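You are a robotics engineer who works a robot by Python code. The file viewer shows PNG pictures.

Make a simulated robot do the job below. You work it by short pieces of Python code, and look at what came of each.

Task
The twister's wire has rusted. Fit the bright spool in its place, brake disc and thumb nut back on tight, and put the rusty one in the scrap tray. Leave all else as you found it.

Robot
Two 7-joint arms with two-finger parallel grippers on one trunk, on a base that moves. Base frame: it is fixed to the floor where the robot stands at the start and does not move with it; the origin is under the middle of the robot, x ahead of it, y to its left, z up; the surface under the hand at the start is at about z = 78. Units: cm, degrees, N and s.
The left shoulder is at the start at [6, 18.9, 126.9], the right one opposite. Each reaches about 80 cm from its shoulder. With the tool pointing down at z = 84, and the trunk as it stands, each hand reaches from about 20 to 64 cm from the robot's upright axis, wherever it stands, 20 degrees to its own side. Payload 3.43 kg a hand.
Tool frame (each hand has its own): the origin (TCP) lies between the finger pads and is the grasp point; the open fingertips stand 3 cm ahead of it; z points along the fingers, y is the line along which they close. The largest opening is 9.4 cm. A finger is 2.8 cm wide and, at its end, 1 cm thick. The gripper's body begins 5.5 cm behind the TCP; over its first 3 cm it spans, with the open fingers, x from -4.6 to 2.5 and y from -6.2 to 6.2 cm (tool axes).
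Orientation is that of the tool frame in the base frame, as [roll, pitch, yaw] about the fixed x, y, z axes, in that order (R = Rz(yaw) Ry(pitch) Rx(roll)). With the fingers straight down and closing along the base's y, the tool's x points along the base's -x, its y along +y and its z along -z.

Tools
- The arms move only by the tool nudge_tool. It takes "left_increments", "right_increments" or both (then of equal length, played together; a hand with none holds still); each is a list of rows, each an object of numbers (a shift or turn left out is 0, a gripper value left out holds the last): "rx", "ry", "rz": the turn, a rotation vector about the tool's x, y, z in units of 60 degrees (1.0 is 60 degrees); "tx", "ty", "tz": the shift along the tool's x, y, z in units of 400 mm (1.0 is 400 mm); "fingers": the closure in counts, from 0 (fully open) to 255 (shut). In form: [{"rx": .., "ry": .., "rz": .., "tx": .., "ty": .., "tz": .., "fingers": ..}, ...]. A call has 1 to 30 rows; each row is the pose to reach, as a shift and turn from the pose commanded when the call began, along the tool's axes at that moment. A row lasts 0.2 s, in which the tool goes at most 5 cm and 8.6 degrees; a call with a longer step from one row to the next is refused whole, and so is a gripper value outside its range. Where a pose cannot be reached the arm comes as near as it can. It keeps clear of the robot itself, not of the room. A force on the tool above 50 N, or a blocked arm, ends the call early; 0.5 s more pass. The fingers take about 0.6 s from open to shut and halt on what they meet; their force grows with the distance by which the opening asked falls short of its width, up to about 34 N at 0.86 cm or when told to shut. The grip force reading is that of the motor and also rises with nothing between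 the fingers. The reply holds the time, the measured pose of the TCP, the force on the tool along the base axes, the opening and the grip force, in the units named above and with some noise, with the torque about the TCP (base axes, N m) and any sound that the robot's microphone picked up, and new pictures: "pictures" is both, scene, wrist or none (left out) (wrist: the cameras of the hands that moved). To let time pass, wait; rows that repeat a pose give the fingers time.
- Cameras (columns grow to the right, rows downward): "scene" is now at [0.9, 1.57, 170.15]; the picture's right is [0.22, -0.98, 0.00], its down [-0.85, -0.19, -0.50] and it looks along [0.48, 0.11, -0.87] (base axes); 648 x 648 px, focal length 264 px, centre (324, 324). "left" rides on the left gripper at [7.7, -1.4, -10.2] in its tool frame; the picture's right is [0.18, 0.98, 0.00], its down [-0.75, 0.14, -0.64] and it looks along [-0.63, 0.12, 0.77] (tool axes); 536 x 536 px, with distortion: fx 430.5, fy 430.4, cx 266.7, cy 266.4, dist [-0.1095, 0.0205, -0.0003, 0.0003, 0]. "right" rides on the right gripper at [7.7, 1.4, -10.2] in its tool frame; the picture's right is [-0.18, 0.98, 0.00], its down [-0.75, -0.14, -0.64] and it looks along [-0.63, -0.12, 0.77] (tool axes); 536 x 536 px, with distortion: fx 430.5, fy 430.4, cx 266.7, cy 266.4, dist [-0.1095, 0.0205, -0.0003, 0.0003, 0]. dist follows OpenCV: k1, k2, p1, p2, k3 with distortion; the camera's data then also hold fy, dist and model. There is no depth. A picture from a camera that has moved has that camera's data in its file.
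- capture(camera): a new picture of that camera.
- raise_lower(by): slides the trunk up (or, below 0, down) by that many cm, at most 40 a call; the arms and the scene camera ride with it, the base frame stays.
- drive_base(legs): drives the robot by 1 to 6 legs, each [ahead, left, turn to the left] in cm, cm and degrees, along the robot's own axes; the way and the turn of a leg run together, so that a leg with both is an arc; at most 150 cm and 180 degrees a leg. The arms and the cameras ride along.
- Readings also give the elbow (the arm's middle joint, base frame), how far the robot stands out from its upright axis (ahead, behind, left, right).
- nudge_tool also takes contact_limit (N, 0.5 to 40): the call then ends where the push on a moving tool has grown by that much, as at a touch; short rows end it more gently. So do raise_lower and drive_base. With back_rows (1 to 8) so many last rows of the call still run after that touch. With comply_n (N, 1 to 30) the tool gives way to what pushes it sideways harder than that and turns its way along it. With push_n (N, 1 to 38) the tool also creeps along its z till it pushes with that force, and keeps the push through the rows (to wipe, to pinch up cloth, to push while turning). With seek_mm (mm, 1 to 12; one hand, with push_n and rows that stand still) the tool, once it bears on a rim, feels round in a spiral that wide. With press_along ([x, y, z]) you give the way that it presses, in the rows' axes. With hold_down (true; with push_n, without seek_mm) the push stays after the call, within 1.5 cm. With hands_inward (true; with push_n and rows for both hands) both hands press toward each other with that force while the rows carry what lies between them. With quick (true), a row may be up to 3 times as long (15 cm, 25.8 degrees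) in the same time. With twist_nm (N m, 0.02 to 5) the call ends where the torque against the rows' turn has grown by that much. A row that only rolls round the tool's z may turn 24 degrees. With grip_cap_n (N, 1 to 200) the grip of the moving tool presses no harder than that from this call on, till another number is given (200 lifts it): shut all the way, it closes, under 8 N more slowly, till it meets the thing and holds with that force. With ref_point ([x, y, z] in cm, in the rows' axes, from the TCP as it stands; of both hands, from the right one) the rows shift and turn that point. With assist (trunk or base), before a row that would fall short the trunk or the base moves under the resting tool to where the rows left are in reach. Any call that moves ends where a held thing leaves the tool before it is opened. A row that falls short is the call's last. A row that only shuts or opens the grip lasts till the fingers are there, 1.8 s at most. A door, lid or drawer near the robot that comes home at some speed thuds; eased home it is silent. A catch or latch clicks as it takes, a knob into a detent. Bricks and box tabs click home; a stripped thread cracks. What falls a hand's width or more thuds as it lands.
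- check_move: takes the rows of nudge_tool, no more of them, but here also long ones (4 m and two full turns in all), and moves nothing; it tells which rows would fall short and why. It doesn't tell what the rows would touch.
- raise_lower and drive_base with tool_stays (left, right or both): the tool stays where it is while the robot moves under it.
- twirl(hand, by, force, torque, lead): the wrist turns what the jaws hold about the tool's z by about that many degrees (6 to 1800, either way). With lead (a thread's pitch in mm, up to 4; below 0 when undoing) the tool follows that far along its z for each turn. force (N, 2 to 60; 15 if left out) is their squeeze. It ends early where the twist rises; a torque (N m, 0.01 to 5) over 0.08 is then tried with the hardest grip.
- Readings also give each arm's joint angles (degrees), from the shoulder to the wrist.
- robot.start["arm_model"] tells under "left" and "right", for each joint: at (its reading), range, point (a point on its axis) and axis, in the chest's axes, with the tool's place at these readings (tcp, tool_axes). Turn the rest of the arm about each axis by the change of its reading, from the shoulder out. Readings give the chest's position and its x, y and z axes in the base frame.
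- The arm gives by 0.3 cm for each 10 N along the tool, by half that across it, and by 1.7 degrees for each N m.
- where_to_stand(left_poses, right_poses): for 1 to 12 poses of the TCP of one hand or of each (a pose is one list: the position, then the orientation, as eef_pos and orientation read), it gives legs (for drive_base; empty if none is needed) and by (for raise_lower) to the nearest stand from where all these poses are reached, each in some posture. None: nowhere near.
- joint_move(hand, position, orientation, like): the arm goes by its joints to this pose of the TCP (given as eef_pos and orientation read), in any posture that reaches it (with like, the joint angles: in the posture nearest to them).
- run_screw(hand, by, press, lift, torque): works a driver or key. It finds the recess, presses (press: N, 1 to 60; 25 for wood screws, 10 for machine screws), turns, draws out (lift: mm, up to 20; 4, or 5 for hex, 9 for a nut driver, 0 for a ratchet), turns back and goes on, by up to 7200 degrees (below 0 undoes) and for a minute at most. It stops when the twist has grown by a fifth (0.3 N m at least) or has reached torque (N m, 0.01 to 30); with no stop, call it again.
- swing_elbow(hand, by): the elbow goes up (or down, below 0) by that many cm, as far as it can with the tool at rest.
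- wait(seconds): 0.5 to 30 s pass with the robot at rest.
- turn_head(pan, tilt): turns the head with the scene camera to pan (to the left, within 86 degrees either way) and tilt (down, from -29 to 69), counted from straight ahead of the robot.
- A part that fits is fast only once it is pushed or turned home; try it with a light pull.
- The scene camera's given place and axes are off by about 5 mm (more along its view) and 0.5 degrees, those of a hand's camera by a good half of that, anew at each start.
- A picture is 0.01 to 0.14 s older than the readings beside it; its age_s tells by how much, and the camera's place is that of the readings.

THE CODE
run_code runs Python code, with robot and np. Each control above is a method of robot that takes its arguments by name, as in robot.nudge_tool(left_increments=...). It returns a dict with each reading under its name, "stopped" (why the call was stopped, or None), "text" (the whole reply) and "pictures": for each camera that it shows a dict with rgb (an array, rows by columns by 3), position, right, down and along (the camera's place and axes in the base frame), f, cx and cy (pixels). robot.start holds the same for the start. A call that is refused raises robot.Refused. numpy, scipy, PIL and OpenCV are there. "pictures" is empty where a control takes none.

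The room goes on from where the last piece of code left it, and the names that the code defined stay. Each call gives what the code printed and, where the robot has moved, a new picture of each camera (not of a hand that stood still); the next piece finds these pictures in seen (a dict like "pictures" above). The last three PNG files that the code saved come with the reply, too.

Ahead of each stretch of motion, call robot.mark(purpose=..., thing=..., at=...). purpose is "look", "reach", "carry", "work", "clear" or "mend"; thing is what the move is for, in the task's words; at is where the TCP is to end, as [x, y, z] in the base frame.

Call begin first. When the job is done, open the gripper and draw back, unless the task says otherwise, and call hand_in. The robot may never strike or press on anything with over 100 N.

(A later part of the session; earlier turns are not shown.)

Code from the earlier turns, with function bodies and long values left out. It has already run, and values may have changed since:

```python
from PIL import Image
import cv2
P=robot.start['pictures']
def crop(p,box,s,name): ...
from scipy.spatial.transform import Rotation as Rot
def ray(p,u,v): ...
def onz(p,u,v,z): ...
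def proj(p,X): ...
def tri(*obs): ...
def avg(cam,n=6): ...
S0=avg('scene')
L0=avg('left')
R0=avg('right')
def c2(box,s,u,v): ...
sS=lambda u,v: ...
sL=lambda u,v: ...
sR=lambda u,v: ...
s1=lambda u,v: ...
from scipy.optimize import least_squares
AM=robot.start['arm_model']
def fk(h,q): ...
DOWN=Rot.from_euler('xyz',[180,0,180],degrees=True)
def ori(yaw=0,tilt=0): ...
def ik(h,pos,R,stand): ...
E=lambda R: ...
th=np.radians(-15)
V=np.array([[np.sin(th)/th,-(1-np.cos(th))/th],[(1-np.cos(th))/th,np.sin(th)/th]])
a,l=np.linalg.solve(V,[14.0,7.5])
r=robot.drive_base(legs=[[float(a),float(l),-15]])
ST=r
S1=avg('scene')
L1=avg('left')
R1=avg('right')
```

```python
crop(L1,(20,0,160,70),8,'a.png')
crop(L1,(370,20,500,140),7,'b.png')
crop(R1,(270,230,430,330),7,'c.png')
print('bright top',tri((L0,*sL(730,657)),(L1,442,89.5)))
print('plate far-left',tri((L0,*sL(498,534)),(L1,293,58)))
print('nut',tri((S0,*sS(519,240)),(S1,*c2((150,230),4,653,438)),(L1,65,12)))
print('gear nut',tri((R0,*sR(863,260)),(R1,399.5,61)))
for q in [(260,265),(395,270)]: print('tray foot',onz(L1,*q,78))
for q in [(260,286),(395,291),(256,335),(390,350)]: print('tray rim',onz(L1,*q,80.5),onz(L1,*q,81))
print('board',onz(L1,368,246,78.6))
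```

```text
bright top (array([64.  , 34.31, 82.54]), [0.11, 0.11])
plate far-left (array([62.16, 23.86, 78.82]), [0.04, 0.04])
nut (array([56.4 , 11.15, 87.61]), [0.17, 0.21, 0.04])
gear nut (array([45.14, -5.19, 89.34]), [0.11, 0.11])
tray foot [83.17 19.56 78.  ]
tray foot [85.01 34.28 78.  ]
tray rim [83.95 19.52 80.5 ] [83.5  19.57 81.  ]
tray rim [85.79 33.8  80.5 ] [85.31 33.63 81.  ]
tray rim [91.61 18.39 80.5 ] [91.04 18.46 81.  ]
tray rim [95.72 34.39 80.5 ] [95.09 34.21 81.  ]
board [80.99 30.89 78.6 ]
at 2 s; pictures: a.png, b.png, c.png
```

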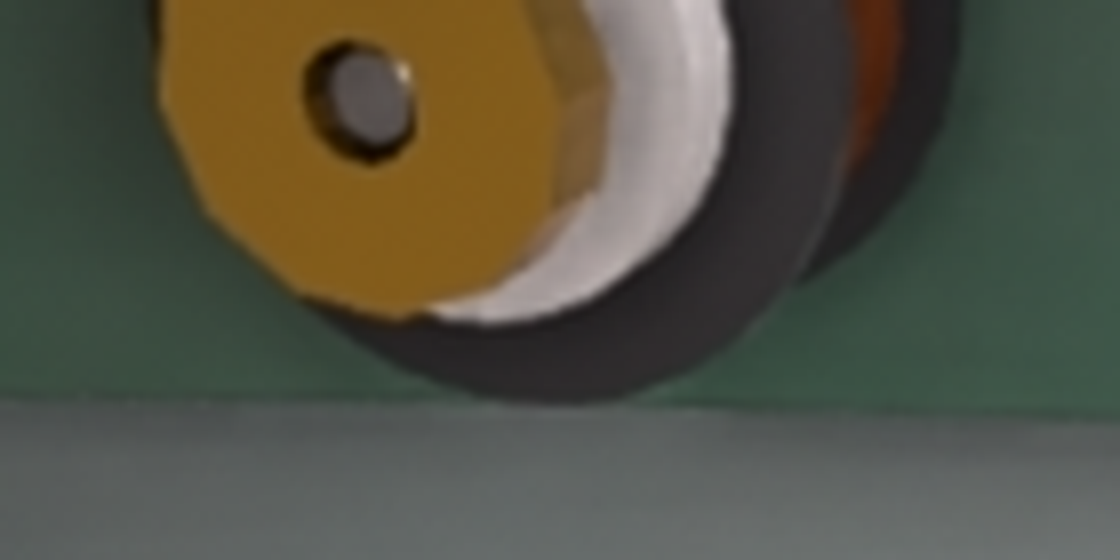

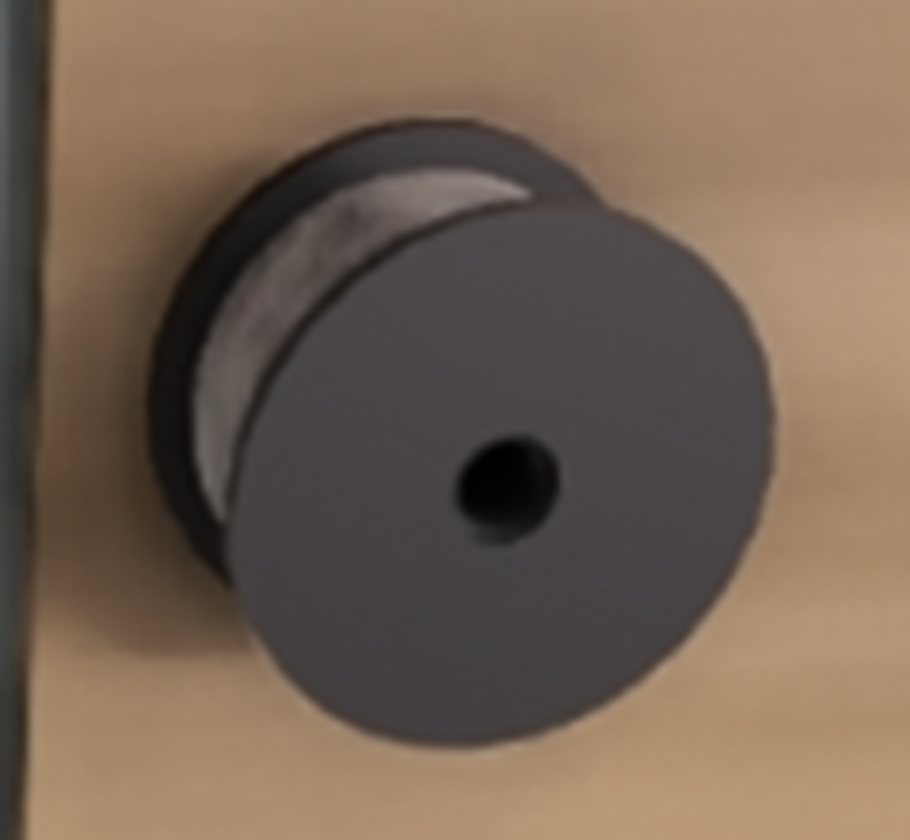

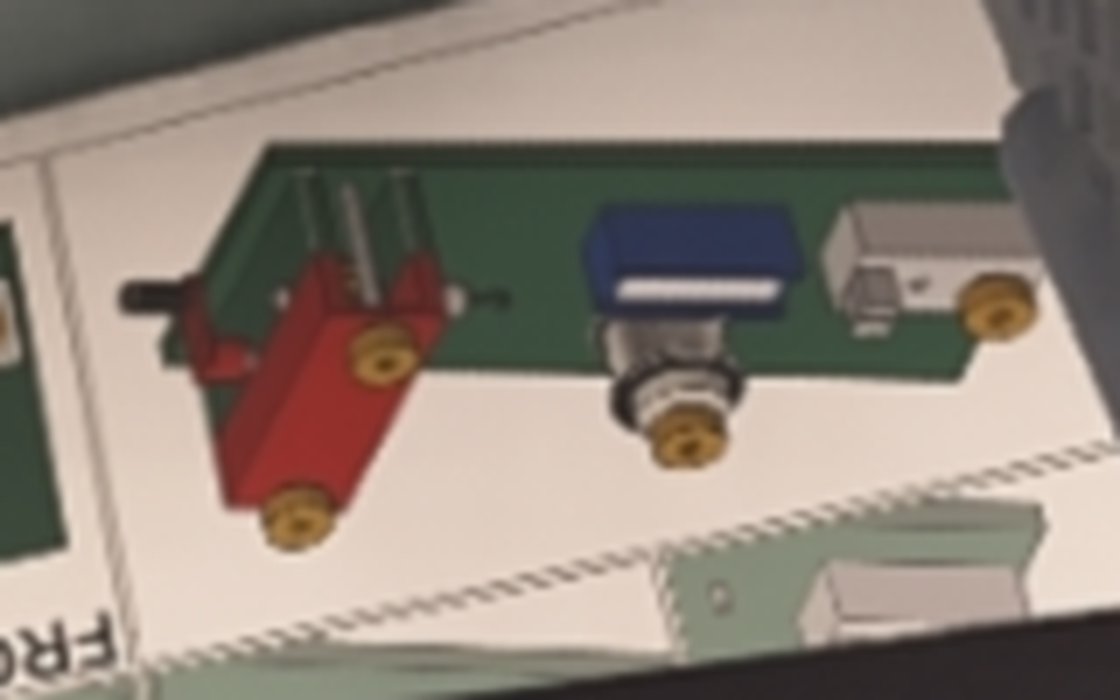

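```python
from scipy.spatial.transform import Slerp
from scipy.ndimage import gaussian_filter1d
def pose(h): return np.array(ST[h+'_eef_pos'],float),Rot.from_euler('xyz',ST[h+'_orientation'],degrees=True)
def cnt(w): return float(np.clip(255*(1-w/9.4),0,255))
def dense(h,wps,blend):
    p0,r0=pose(h); Ps=[p0]+[np.array(w[0],float) for w in wps]; Rs=[r0]
    for w in wps: Rs.append(w[1] if w[1] is not None else Rs[-1])
    d=[max(np.linalg.norm(Ps[i+1]-Ps[i]),np.degrees((Rs[i].inv()*Rs[i+1]).magnitude())*0.55,1e-3) for i in range(len(wps))]
    s=np.r_[0,np.cumsum(d)]; t=np.linspace(0,s[-1],600)
    X=np.stack([np.interp(t,s,[p[k] for p in Ps]) for k in range(3)],1)
    W=(r0.inv()*Slerp(s,Rot.concatenate(Rs))(t)).as_rotvec()
    Z=np.c_[X,W]
    if len(wps)>1 and blend>0:
        Zp=np.r_[2*Z[0]-Z[:0:-1],Z,2*Z[-1]-Z[-2::-1]]
        Z=gaussian_filter1d(Zp,min(blend/(t[1]-t[0]),120),axis=0)[599:1199]
    return Z,s[-1],p0,r0
def plan(spec,v=3.5,blend=1.2,n=None):
    D={h:dense(h,spec[h]['wps'],blend) for h in spec}
    L=max(d[1] for d in D.values())
    if n is None: n=int(np.clip(np.ceil(L*1.35/v),3,30))
    tt=np.linspace(0,1,501); vel=np.clip(np.minimum(tt,1-tt)/0.25,0,1); vel=0.5-0.5*np.cos(np.pi*vel); S=np.cumsum(vel);S=(S-S[0])/(S[-1]-S[0])
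    u=np.interp(np.arange(1,n+1)/n,tt,S); out={}
    for h,(Z,_,p0,r0) in D.items():
        rows=[]
        for i,ui in enumerate(u):
            z=np.array([np.interp(ui*599,np.arange(600),Z[:,k]) for k in range(6)])
            t=r0.inv().apply(z[:3]-p0)/40; w=np.degrees(z[3:])/60
            row=dict(tx=float(t[0]),ty=float(t[1]),tz=float(t[2]),rx=float(w[0]),ry=float(w[1]),rz=float(w[2]))
            if spec[h].get('w') is not None and ui>=spec[h].get('w_from',0): row['fingers']=round(cnt(spec[h]['w']))
            rows.append(row)
        out[h+'_increments']=rows
    return out
def show(r,hs=('left','right')):
    print('t',r['time'],'stopped',r['stopped'])
    for h in hs: print(h,r[h+'_eef_pos'],r[h+'_orientation'],'F',r[h+'_force'],'T',r[h+'_torque'],'w',r[h+'_gripper_width'],'g',r[h+'_grip_force'],'q',r[h+'_joint angles'])
    known=('time','left_','right_','trunk','robot x','stands','chest','head')
    for l in r['text'].splitlines():
        if not l.startswith(known): print('  >',l)
def go(spec,v=3.5,blend=1.2,n=None,**kw):
    global ST
    ST=robot.nudge_tool(**plan(spec,v,blend,n),**kw); show(ST,list(spec)); return ST
spec={'right':dict(wps=[((50,-4,108),ori(-5)),((56.4,11.15,108),ori(10))]),
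      'left':dict(wps=[((46,32,111),ori(-60,12))])}
print(robot.check_move(**plan(spec))['text'])
robot.mark(purpose="reach",thing="thumb nut",at=[56.4,11.15,108])
go(spec)
S2=avg('scene');L2=avg('left');R2=avg('right')
print(proj(L2,[56.4,11.15,87.4]),proj(R2,[56.4,11.15,87.4]))
```

```text
every row is in reach
t 5.5 stopped None
right [56.31, 11.21, 108.13] [179.7, 0.1, -170.2] F [-0.7, -0.1, -0.1] T [0.01, 0.02, 0.02] w 9.41 g 0.1 q [-44.4, 40.8, 15.4, 78.1, 0.4, 45.5, 19.3]
left [45.75, 32.03, 111.11] [-179.9, 11.7, 120.3] F [-0.6, -0.5, 0.0] T [0.0, -0.03, 0.01] w 9.4 g 0.1 q [45.8, -5.9, 34.3, 130.4, 29.7, 24.1, -118.0]
  > left joints allow a turn about the tool's z of: [60.0, -300.0]
  > right joints allow a turn about the tool's z of: [150.0, -190.0]
[[222.66 219.51]] [[262.56  66.32]]
at 6 s; pictures: scene, right, left
```

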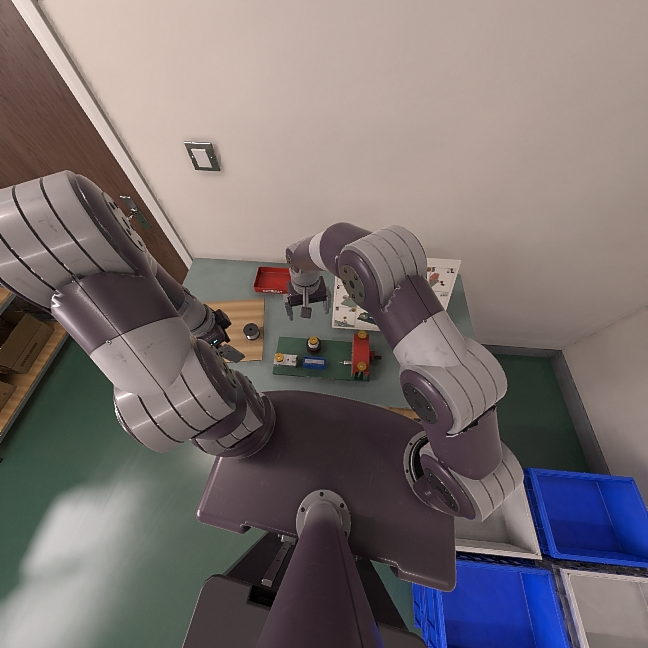

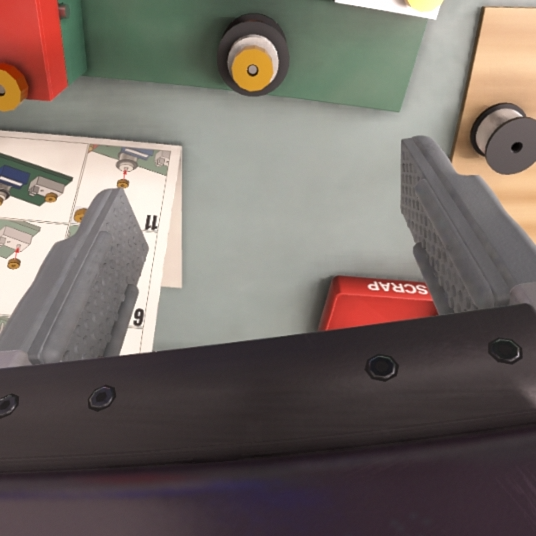

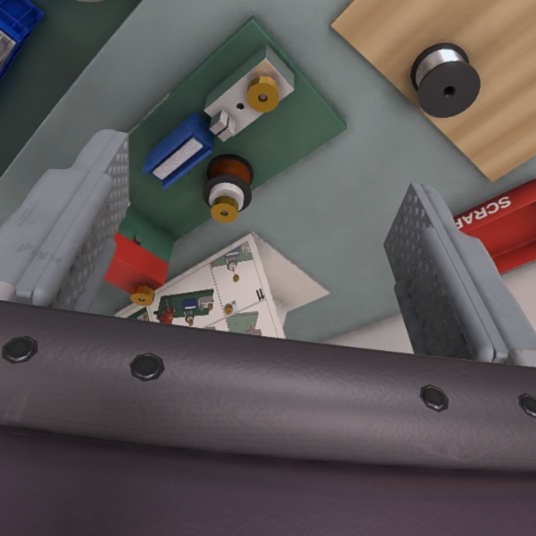

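```python
ST2=ST
robot.mark(purpose="reach",thing="thumb nut",at=[56.4,11.15,96])
ST=robot.raise_lower(by=-12);show(ST)
S3=avg('scene');L3=avg('left');R3=avg('right');ST3=ST
def cropat(p,X,half,s,name):
    u,v=proj(p,X)[0]; b=(int(u-half),int(v-half),int(u-half)+2*half,int(v-half)+2*half); crop(p,b,s,name); print(name,b,s); return b
cropat(L3,[56.5,11,84],55,9,'a.png');cropat(R3,[56.5,11,85],70,7,'b.png')
print(robot.capture(camera='right').keys())
```

```text
t 8.0 stopped None
left [45.75, 31.86, 99.25] [180.0, 11.7, 120.2] F [0.5, 0.7, -0.3] T [-0.01, -0.02, -0.02] w 9.4 g 0.0 q [45.8, -6.4, 34.4, 130.4, 29.3, 24.4, -117.6]
right [56.28, 11.28, 96.25] [179.7, 0.0, -170.2] F [-0.7, -0.6, 0.0] T [-0.01, 0.0, -0.01] w 9.41 g 0.0 q [-44.5, 40.7, 15.3, 78.3, 0.4, 45.6, 19.3]
a.png (157, 230, 267, 340) 9
b.png (189, 50, 329, 190) 7
dict_keys(['stopped', 'text', 'taken', 'pictures'])
at 8 s; pictures: scene, right, left, a.png, b.png
```

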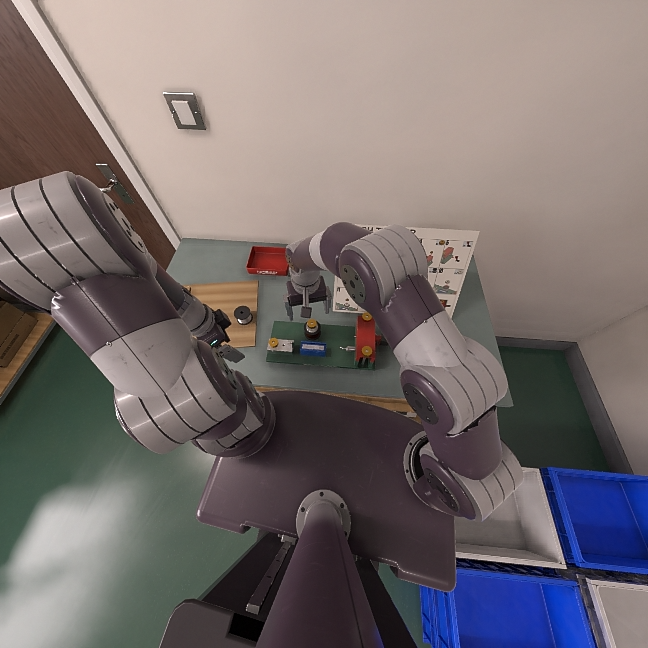

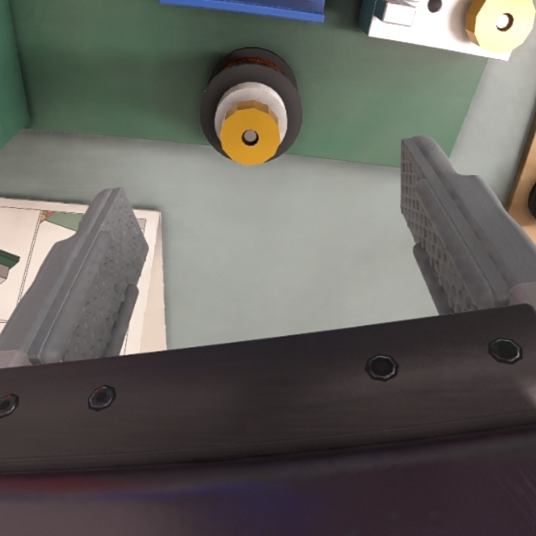

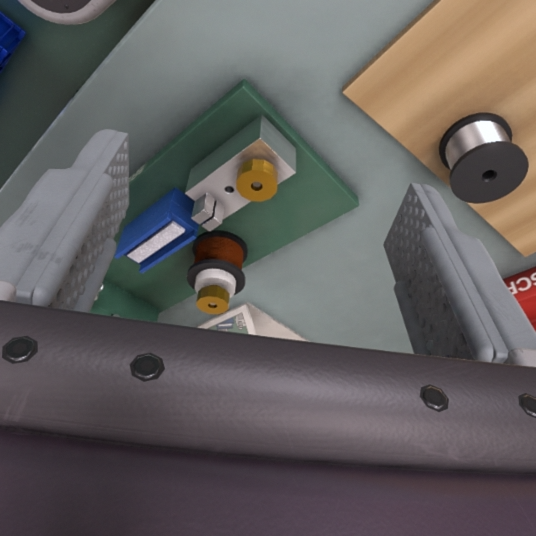

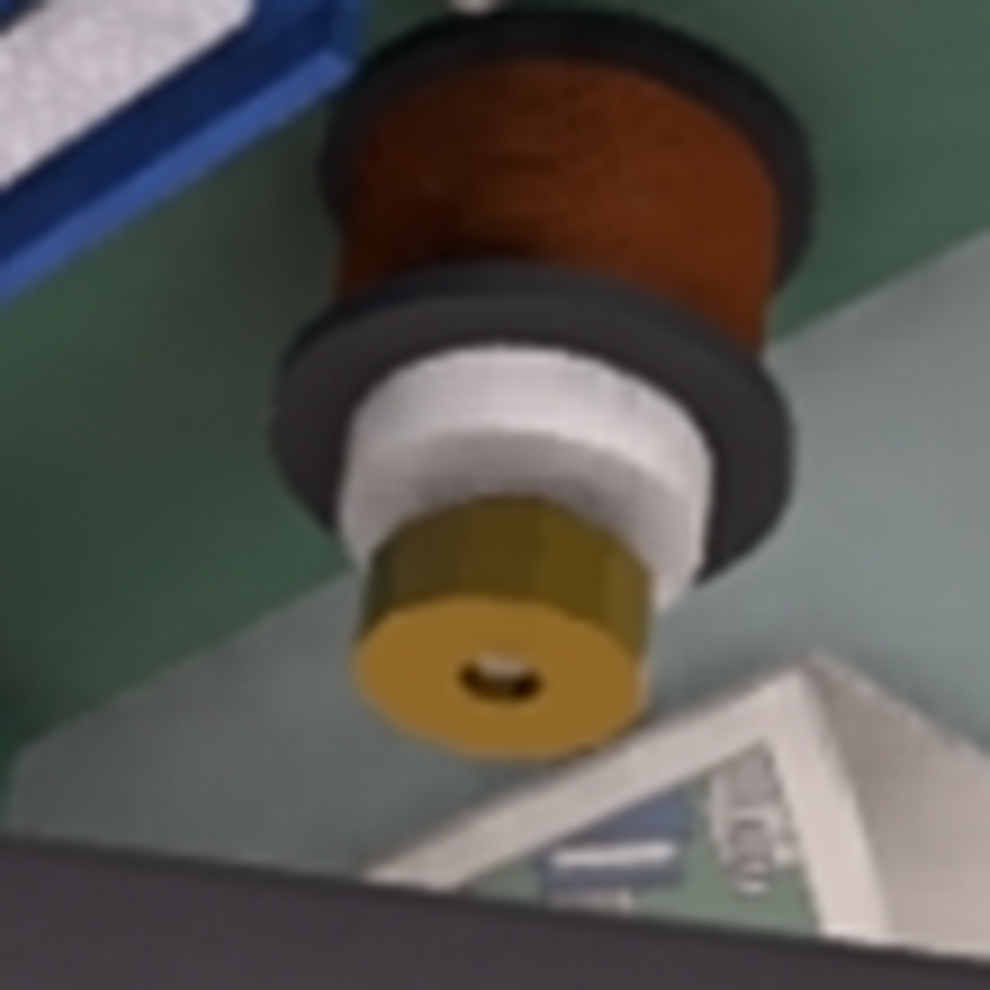

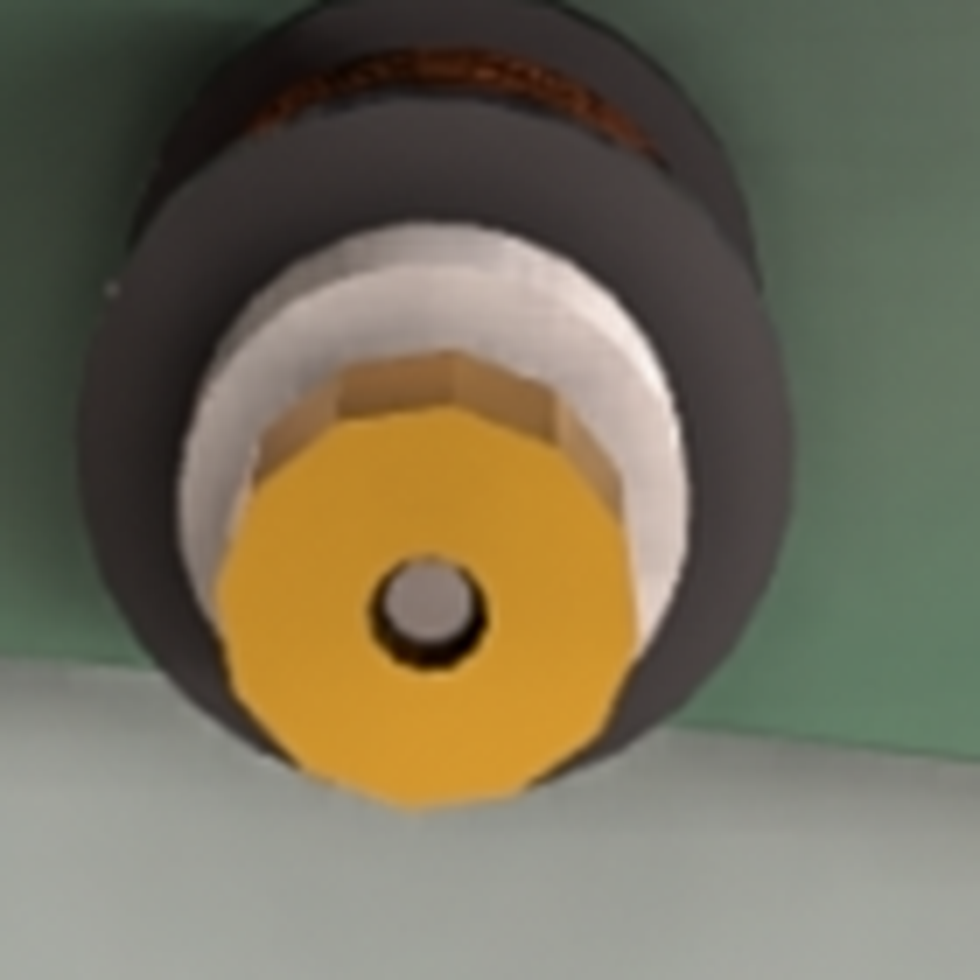

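```python
from PIL import ImageDraw
PIC=dict(L0=L0,L1=L1,L2=L2,L3=L3,R0=R0,R1=R1,R2=R2,R3=R3)
OBS=[('N','L1',64.6,12.1),('N','L2',224,211.5),('N','L3',212.1,304.9),('N','R2',252.3,70.3),('N','R3',249.7,137.1),
('T','L0',200.3,184.5),('T','L2',262.5,97),('T','L3',257,185.5),('T','R3',504,21.5),
('H','L0',166.5,163.3),('H','L2',239.5,106),('H','L3',229,189),('H','R3',434.5,4),
('B','L0',303.7,303.2),('B','L1',442,89.5),('B','L2',449,90.5),('B','L3',489,176),('B','R2',516.5,147),
('C','L0',207,252),('C','L1',293,58),('C','L2',346,127),('C','L3',358,205),('C','R2',398,112),
('G','R0',387.2,216.2),('G','R1',399.3,60.8),
('K','R0',372,317),('K','L2',141.5,297.5),
('D','L0',283.7,183.7),('D','L2',331,25),('D','L3',342.5,92),('D','R2',484,7)]
def sheet(obs,name,half=12,s=7,cols=7):
    n=len(obs);W=2*half*s;im=Image.new('RGB',(cols*W,((n+cols-1)//cols)*W));d=ImageDraw.Draw(im)
    for i,(f,k,u,v) in enumerate(obs):
        M=np.array([[s,0,W/2-0.5-s*u],[0,s,W/2-0.5-s*v]],float)
        t=cv2.warpAffine(PIC[k]['rgb'],M,(W,W),flags=cv2.INTER_CUBIC); x,y=(i%cols)*W,(i//cols)*W
        im.paste(Image.fromarray(t),(x,y)); d.ellipse([x+W/2-2,y+W/2-2,x+W/2+1,y+W/2+1],fill=(0,255,255)); d.text((x+2,y+2),f'{i} {f} {k}',fill=(255,255,0))
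    im.save(name)
sheet(OBS,'a.png')
```

```text
at 8 s; pictures: a.png
```

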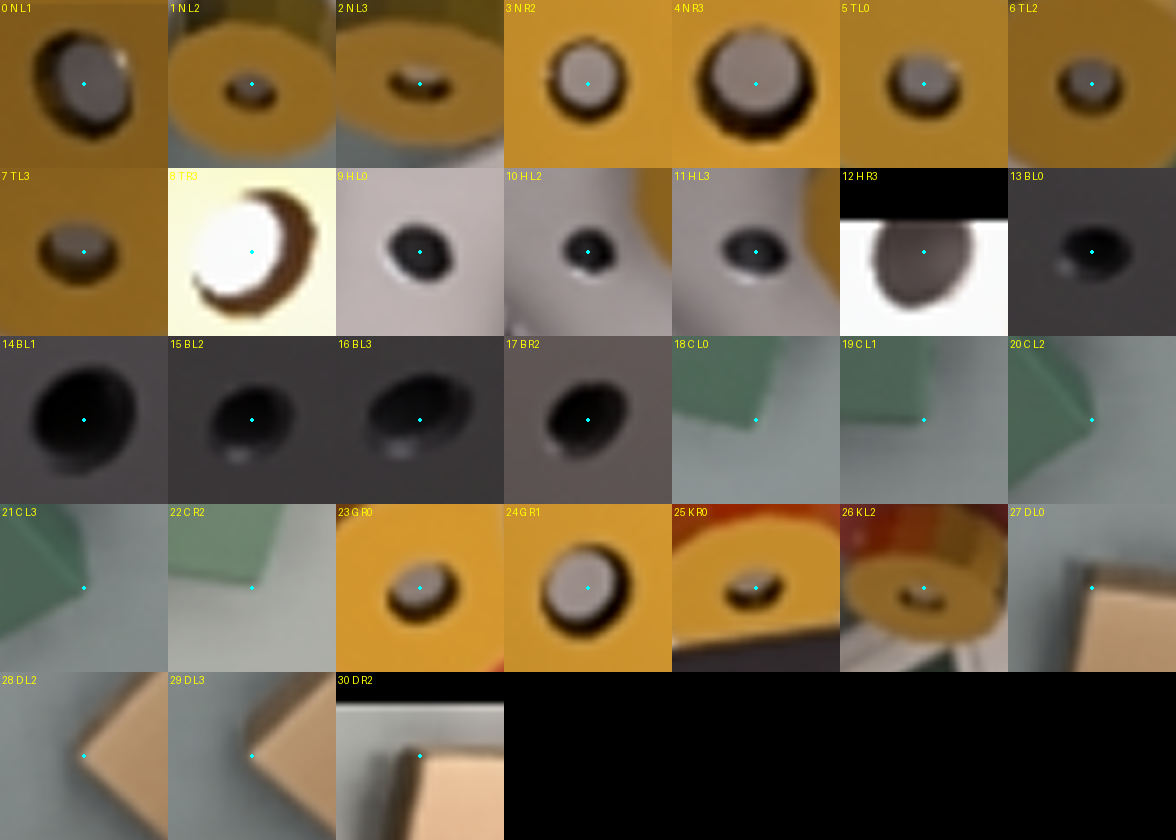

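```python
off=[(-1,1),(-1,5),(0,-3),(0,-3),(0,0),(5,2),(-1,2),(-5,1),(3,2),(1,1),(1,-1),(-1,-1),(-1,0),(2,1),(0,0),(-1,4),(0,-4),(-2,1),(-3,9),(0,6),(1,12),(4,0),(6,-3),(3,5),(-2,3),(-1,2),(-2,10),(-2,-1),(-4,-1),(-3,-2),(1,0)]
OB=[(f,k,u+o[0]/7,v+o[1]/7) for (f,k,u,v),o in zip(OBS,off)]
def adj(p,x):
    A=np.stack([p['right'],p['down'],p['along']],1); q=dict(p); q['position']=p['position']+A@x[:3]
    B=A@Rot.from_rotvec(np.radians(x[3:6])).as_matrix(); q['right'],q['down'],q['along']=B.T; return q
def bundle(OB,sp=0.03,sr=0.06,extra=None):
    F=sorted({o[0] for o in OB});K=sorted({o[1] for o in OB})
    X0=np.concatenate([tri(*[(PIC[k],u,v) for g,k,u,v in OB if g==f])[0] for f in F])
    def res(x):
        cal={'L':x[:6],'R':x[6:12]};X=x[12:12+3*len(F)].reshape(-1,3);pp=x[12+3*len(F):].reshape(-1,6)
        Q={k:adj(PIC[k],cal[k[0]]+pp[i]) for i,k in enumerate(K)}
        r=[(proj(Q[k],X[F.index(f)])[0]-[u,v])/0.3 for f,k,u,v in OB]
        return np.r_[np.concatenate(r),x[:12]/np.tile([.2,.2,.3,.25,.25,.25],2),(pp/[sp,sp,sp,sr,sr,sr]).ravel(),extra(cal) if extra else []]
    s=least_squares(res,np.r_[np.zeros(12),X0,np.zeros(6*len(K))]); sd=np.sqrt(np.diag(np.linalg.inv(s.jac.T@s.jac)))
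    print('cost',s.cost,'rms px',0.3*np.sqrt(np.mean(s.fun[:2*len(OB)]**2)))
    print('L',s.x[:6],sd[:6]);print('R',s.x[6:12],sd[6:12])
    X={f:s.x[12+3*i:15+3*i] for i,f in enumerate(F)}
    for i,f in enumerate(F): print(f,X[f],sd[12+3*i:15+3*i])
    for i,k in enumerate(K): print(k,s.x[12+3*len(F):].reshape(-1,6)[i])
    return {'L':s.x[:6],'R':s.x[6:12]},X
CAL,XF=bundle(OB)
for i in range(3): print(robot.capture(camera='right')['pictures']['right']['position'],robot.capture(camera='right')['pictures']['right']['along']*100)
print(robot.capture(camera='right')['text'])
```

```text
cost 19.273988618338677 rms px 0.16426775405312086
L [-0.08  0.05  0.1  -0.66  0.04  0.04] [0.1  0.13 0.14 0.11 0.14 0.11]
R [-0.05  0.08 -0.02  0.04  0.24  0.13] [0.11 0.13 0.14 0.14 0.15 0.13]
B [64.44 34.29 82.86] [0.07 0.07 0.18]
C [62.57 23.82 79.48] [0.06 0.07 0.19]
D [53.61 29.96 78.75] [0.06 0.07 0.18]
G [45.17 -5.12 89.53] [0.14 0.1  0.27]
H [51.45 19.88 82.55] [0.06 0.07 0.17]
K [56.64 -6.7  89.52] [0.1  0.09 0.19]
N [56.93 10.55 86.33] [0.07 0.08 0.18]
T [51.86 22.86 84.33] [0.06 0.06 0.17]
L0 [-0.01  0.01 -0.02 -0.01 -0.02 -0.03]
L1 [ 0.02 -0.    0.02 -0.01  0.02  0.03]
L2 [ 0.02 -0.01  0.01  0.01  0.06 -0.01]
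L3 [-0.02  0.   -0.02 -0.02 -0.06  0.01]
R0 [ 0.02 -0.01 -0.01  0.03  0.06 -0.  ]
R1 [-0.02  0.01  0.01 -0.03 -0.04 -0.01]
R2 [ 0.01 -0.01 -0.    0.01  0.02  0.01]
R3 [-0.02  0.01 -0.   -0.02 -0.03  0.01]
[ 48.36  11.35 106.39] [ 64.07  -0.31 -76.78]
[ 48.36  11.35 106.39] [ 64.07  -0.31 -76.78]
[ 48.36  11.35 106.39] [ 64.07  -0.31 -76.78]
taken
at 8 s; pictures: none, as the robot has not moved
```

```python
def toolcam(h,cal=True):
    # camera in the tool frame
    p=dict(P[h]); R=Rot.from_euler('xyz',robot.start[h+'_orientation'],degrees=True)
    p['position']=TC[h][0];p['right'],p['down'],p['along']=TC[h][1].T
    return adj(p,CAL[h[0].upper()]) if cal else p
TC={}
for h,lst in dict(left=[(robot.start,P['left']),(ST2,L2),(ST3,L3)],right=[(robot.start,P['right']),(ST2,R2),(ST3,R3)]).items():
    ps=[];As=[]
    for s,p in lst:
        R=Rot.from_euler('xyz',s[h+'_orientation'],degrees=True)
        ps.append(R.inv().apply(p['position']-s[h+'_eef_pos']));As.append(R.inv().as_matrix()@np.stack([p['right'],p['down'],p['along']],1))
    print(h,ps); TC[h]=(np.mean(ps,0),Rot.from_matrix(As).mean().as_matrix()); print(TC[h][1]*100)
def overlay(p,box,s,lines,name=None):
    im=Image.fromarray(p['rgb']).crop(box);im=im.resize((im.width*s,im.height*s),Image.BICUBIC);d=ImageDraw.Draw(im)
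    for L in lines:
        uv=(proj(p,L)+0.5-box[:2])*s
        if len(L)>10:
            for a in uv: d.ellipse([a[0]-1,a[1]-1,a[0]+1,a[1]+1],fill=(0,255,255))
        else: d.line([tuple(a) for a in uv],fill=(0,255,255),width=1)
    if name: im.save(name)
    return im
def circ(c,z,r,n=60): a=np.linspace(0,2*np.pi,n,endpoint=False); return np.c_[c[0]+r*np.cos(a),c[1]+r*np.sin(a),np.full(n,z)]
def cat(ims,name):
    o=Image.new('RGB',(sum(i.width for i in ims),max(i.height for i in ims)));x=0
    for i in ims:o.paste(i,(x,0));x+=i.width
    o.save(name)
def fing(w): return [np.array([[1.4,s*w/2,-2],[1.4,s*w/2,3],[-1.4,s*w/2,3],[-1.4,s*w/2,-2]]) for s in (1,-1)]+[np.array([[0,s*w/2,0],[0,s*w/2,3]]) for s in (1,-1)]
q=toolcam('right');q['rgb']=R3['rgb'];cat([overlay(q,(20,170,170,370),4,fing(9.4)),overlay(q,(380,120,530,320),4,fing(9.4))],'a.png')
q=toolcam('left');q['rgb']=L0['rgb'];cat([overlay(q,(0,115,150,315),4,fing(9.4)),overlay(q,(370,170,520,370),4,fing(9.4))],'b.png')
N=XF['N'];ls=[circ(N,86.33,1.43),circ(N,85.1,1.43),circ(N,84.5,1.85),circ(N,83.5,1.85),circ(N,83.5,2.72),circ(N,79.5,2.72)]
cat([overlay(adj(L3,CAL['L']),(177,222,257,322),8,ls),overlay(adj(R3,CAL['R']),(190,40,310,173),6,ls)],'c.png')
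```

```text
left [array([ 7.68, -1.38, -9.88]), array([  7.7 ,  -1.35, -10.13]), array([ 7.77, -1.3 , -9.97])]
[[ 18.48 -75.37 -63.07]
 [ 98.28  14.2   11.83]
 [  0.04 -64.17  76.7 ]]
right [array([ 7.72,  1.43, -9.98]), array([  7.73,   1.56, -10.25]), array([  7.79,   1.47, -10.13])]
[[-18.4  -75.37 -63.09]
 [ 98.29 -14.15 -11.76]
 [ -0.07 -64.18  76.69]]
at 8 s; pictures: a.png, b.png, c.png
```

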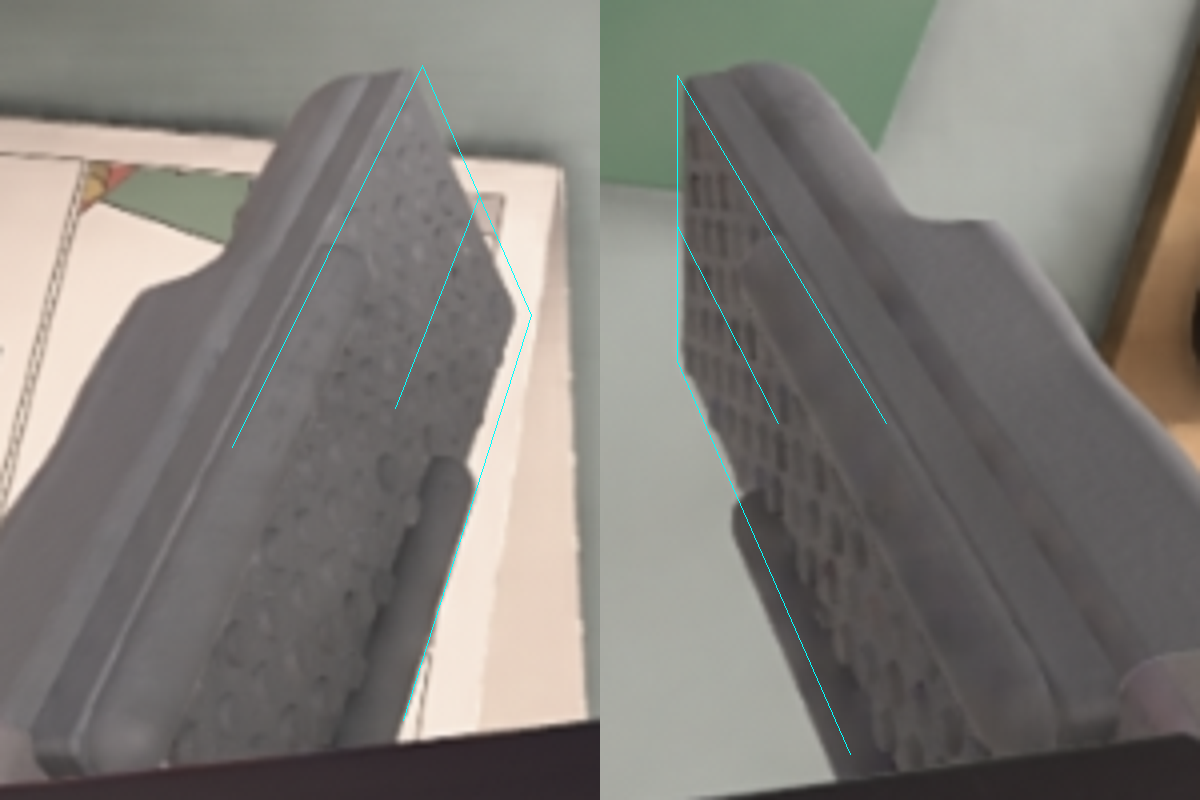

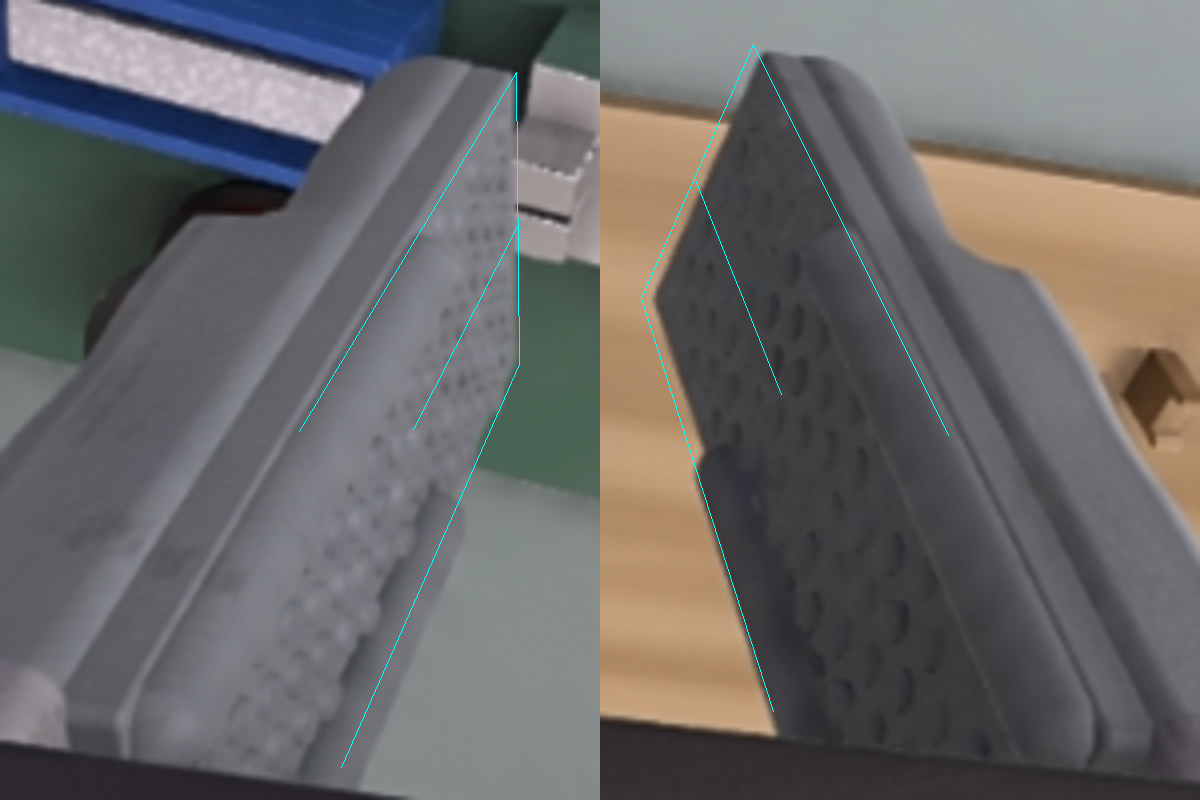

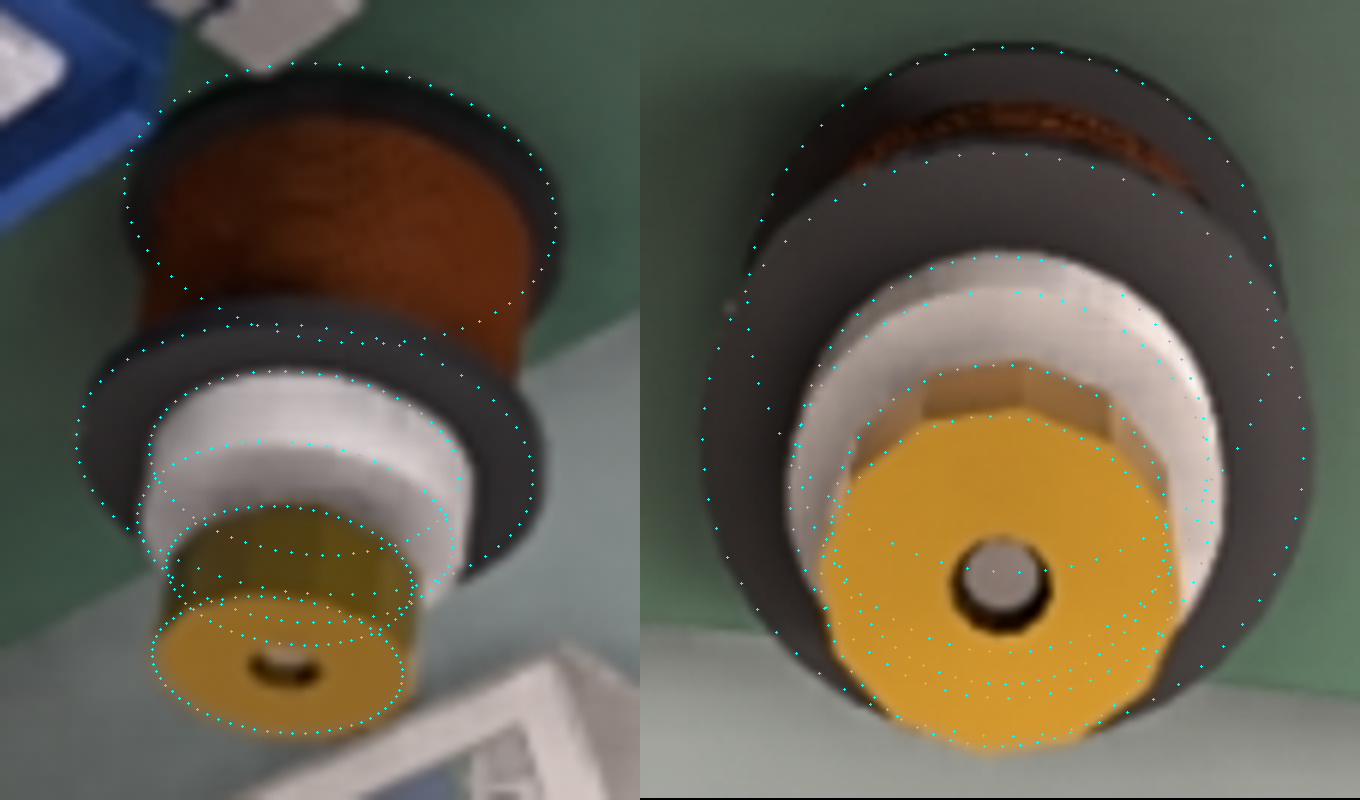

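```python
q=adj(R3,CAL['R']);vs=[(455,405),(557,443),(620,522),(637,622),(603,718),(522,790),(415,812),(310,780),(237,700),(217,595),(252,495),(338,422)]
Vx=np.array([onz(q,*c2((189,50),7,*v),86.33) for v in vs]);c=Vx.mean(0);print(c,np.linalg.norm(Vx-c,axis=1),np.degrees(np.arctan2(*(Vx-c)[:,1::-1].T))%30)
print(L1['position'],R1['position'],L0['position'],R0['position'])
for i in range(2):
    ST=robot.wait(seconds=0.5)
    for h in('left','right'):
        p=robot.capture(camera=h)['pictures'][h];p0,r0=pose(h);print(h,p0,ST[h+'_orientation'],p['position'],r0.inv().apply(p['position']-p0),ST[h+'_elbow'],ST['chest position'],ST[h+'_force'])
```

```text
[56.9  10.6  86.33] [1.49 1.5  1.47 1.45 1.46 1.51 1.55 1.56 1.54 1.49 1.48 1.49] [21.65 23.2  25.66 26.26 25.87 24.29 23.95 24.17 24.29 23.82 23.6  22.7 ]
[ 53.71  22.52 113.71] [ 35.24  -9.73 118.17] [ 34.41  24.86 113.57] [ 24.92 -11.33 118.03]
left [45.78 31.95 99.04] [-179.9, 11.7, 120.3] [ 39.87  39.54 107.44] [  7.63  -1.29 -10.16] [32.42, 28.91, 143.03] [14.14, 7.57, 115.06] [-1.2, 0.3, -1.0]
right [56.3 11.3 96.2] [179.7, 0.0, -170.2] [ 48.39  11.37 106.34] [  7.78   1.47 -10.13] [37.12, 0.15, 132.93] [14.14, 7.57, 115.06] [-0.1, 0.0, -1.4]
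left [45.79 31.96 99.03] [-179.9, 11.7, 120.3] [ 39.88  39.54 107.43] [  7.62  -1.3  -10.16] [32.42, 28.91, 143.03] [14.15, 7.58, 115.06] [0.6, 0.1, -0.5]
right [56.31 11.13 96.15] [179.7, 0.0, -170.2] [ 48.28  11.24 106.42] [  7.89   1.53 -10.26] [37.07, 0.22, 133.2] [14.15, 7.58, 115.06] [0.3, -0.3, -0.6]
at 9 s; pictures: scene
```

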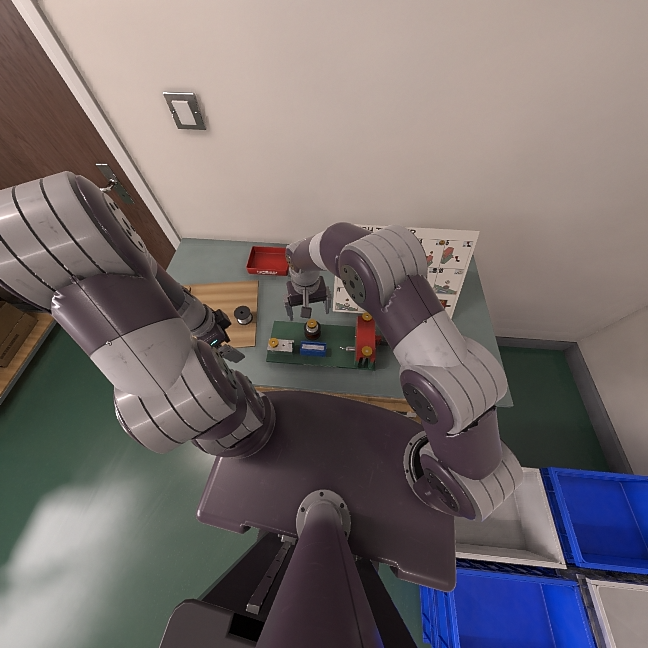

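```python
TC['left']=(np.array([7.7,-1.43,-10.17]),TC['left'][1]);TC['right']=(np.array([7.7,1.43,-10.17]),TC['right'][1])
FO={'right':[((1.38,-4.76,3),(121.5,187)),((-1.38,-4.76,3),(148.3,249)),((1.38,4.76,3),(401,139)),((-1.38,4.76,3),(400.8,210))],
'left':[((1.38,-4.76,3),(128.5,132.8)),((-1.38,-4.76,3),(129,205)),((1.38,4.76,3),(410.5,182.8)),((-1.38,4.76,3),(383,244.5))]}
def extra(cal):
    return np.concatenate([(proj(adj(toolcam(h,False),cal[h[0].upper()]),X)[0]-uv)/1.5 for h in FO for X,uv in FO[h]])
CAL,XF=bundle(OB,0.08,0.06,extra);print(extra(CAL)*1.5)
N=XF['N']
robot.mark(purpose="reach",thing="thumb nut",at=[float(N[0]),float(N[1]),87.9])
go({'right':dict(wps=[((N[0],N[1],90.4),ori(9))],w=4.6)},v=2.2)
R4=avg('right',3);ST4=ST
```

```text
cost 13.67830321711119 rms px 0.13644174487710833
L [-0.04 -0.04  0.24 -0.53  0.05 -0.05] [0.05 0.04 0.07 0.12 0.14 0.12]
R [ 0.06 -0.04  0.12  0.06  0.17  0.04] [0.06 0.05 0.07 0.15 0.17 0.13]
B [64.39 34.32 82.66] [0.08 0.07 0.12]
C [62.54 23.86 79.27] [0.08 0.06 0.13]
D [53.58 29.99 78.55] [0.07 0.06 0.13]
G [45.21 -5.04 89.24] [0.21 0.11 0.36]
H [51.42 19.91 82.37] [0.06 0.06 0.11]
K [56.65 -6.63 89.28] [0.09 0.09 0.12]
N [56.92 10.6  86.13] [0.07 0.06 0.11]
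T [51.84 22.89 84.15] [0.06 0.05 0.1 ]
L0 [-0.02  0.05 -0.06 -0.01  0.   -0.02]
L1 [ 0.06 -0.01  0.09 -0.   -0.    0.04]
L2 [ 0.04 -0.02  0.05  0.    0.03 -0.02]
L3 [-0.07  0.01 -0.06 -0.02 -0.03  0.01]
R0 [ 0.05 -0.03 -0.01  0.01  0.02 -0.  ]
R1 [-0.04  0.02  0.02 -0.01 -0.01 -0.  ]
R2 [ 0.03 -0.02 -0.01  0.    0.01 -0.  ]
R3 [-0.06  0.02 -0.01 -0.   -0.01  0.01]
[-0.   -0.    0.64 -0.05 -0.05 -0.09 -0.19  0.22 -0.06  0.19  0.05  0.2
  0.14 -0.78 -0.26 -0.02]
t 10.2 stopped None
right [56.94, 10.72, 90.31] [-179.6, 0.1, -170.7] F [-0.3, -0.3, -0.1] T [0.01, 0.0, 0.0] w 4.66 g 0.0 q [-43.9, 47.6, 17.4, 75.1, -0.6, 40.0, 20.0]
  > right joints allow a turn about the tool's z of: [150.0, -190.0]
at 10 s; pictures: scene, right
```

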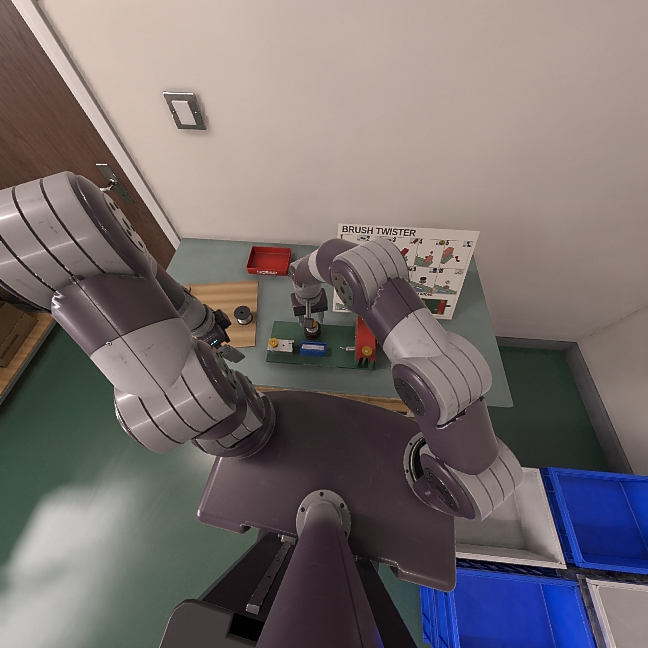

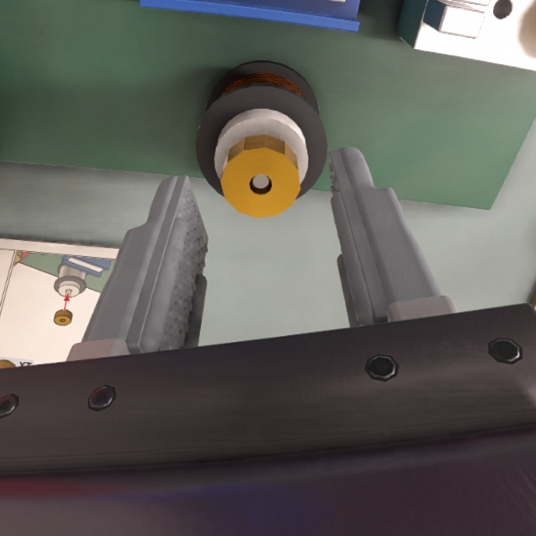

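```python
from scipy.ndimage import map_coordinates
def tcam(h,p): q=toolcam(h);q['rgb']=p['rgb'];return q
def wcam(h,p): return adj(p,CAL[h[0].upper()])
def edges(p,pts,ctr,rng=4):
    uv=proj(p,pts);nn=proj(p,pts+(pts-ctr)*0.02)-uv
    tg=proj(p,pts+np.cross([0,0,1],pts-ctr)*0.01)-uv; n=np.c_[tg[:,1],-tg[:,0]];n/=np.linalg.norm(n,axis=1)[:,None];n*=np.sign((n*nn).sum(1))[:,None]
    s=np.arange(-rng,rng+.01,0.1);G=uv[:,None]+s[None,:,None]*n[:,None]
    I=np.stack([map_coordinates(p['rgb'][...,c].astype(float),[G[...,1],G[...,0]],order=1,mode='nearest') for c in range(3)],-1)
    g=np.linalg.norm(gaussian_filter1d(I,7,axis=1,order=1),axis=-1);k=g.argmax(1)
    return G[np.arange(len(k)),k],g.max(1)*10
def fitc(p,c,z,r,arcs=((0,360),),rng=4,fixr=False,ret=False):
    c=np.array(c[:2],float)
    for it in range(3):
        a=np.radians(np.concatenate([np.arange(a0,a1,4) for a0,a1 in arcs]))
        pts=np.c_[c[0]+r*np.cos(a),c[1]+r*np.sin(a),np.full(len(a),z)]
        uv,g=edges(p,pts,np.r_[c,z],rng if it==0 else 2); X=np.array([onz(p,*q,z)[:2] for q in uv])
        s=least_squares(lambda x:np.linalg.norm(X-x[:2],axis=1)-(r if fixr else x[2]),np.r_[c,r],loss='cauchy',f_scale=0.02)
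        c=s.x[:2]; r=r if fixr else s.x[2]
    o=np.r_[c,z,r,np.median(np.abs(s.fun))]
    return (o,uv) if ret else o
np.set_printoptions(precision=3,suppress=True)
q=tcam('right',R4)
for z in (4.0,4.2,4.4): print('R4 tool',fitc(q,onz(q,261,183,z),z,1.48,arcs=((60,300),)),onz(q,260.8,183,z))
for k,p in dict(R2=R2,R3=R3,R4=R4).items(): print(k,fitc(wcam('right',p),N,86.13,1.48))
for k,p in dict(L2=L2,L3=L3).items(): print(k,fitc(wcam('left',p),N,86.13,1.48))
for k,p in dict(L0=L0,L1=L1,L2=L2,L3=L3).items(): print(k,'bright',fitc(wcam('left',p),XF['B'],82.66,2.8))
overlay(q,(160,50,380,270),5,fing(4.78)+[circ((0,0),4.2,1.48),circ((0,0),4.2,0.42,20)],'a.png')
```

```text
R4 tool [ 0.022 -0.124  4.     1.449  0.01 ] [ 0.063 -0.1    4.   ]
R4 tool [-0.087 -0.147  4.2    1.469  0.01 ] [-0.045 -0.123  4.2  ]
R4 tool [-0.199 -0.171  4.4    1.487  0.01 ] [-0.153 -0.145  4.4  ]
R2 [56.958 10.548 86.13   1.485  0.012]
R3 [56.922 10.66  86.13   1.466  0.01 ]
R4 [56.945 10.557 86.13   1.464  0.01 ]
L2 [56.909 10.477 86.13   1.464  0.009]
L3 [57.027 10.639 86.13   1.473  0.02 ]
L0 bright [64.319 34.291 82.66   2.773  0.015]
L1 bright [64.346 34.256 82.66   2.791  0.006]
L2 bright [64.261 34.294 82.66   2.88   0.024]
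L3 bright [64.399 34.345 82.66   2.782  0.006]
at 10 s; pictures: a.png
```

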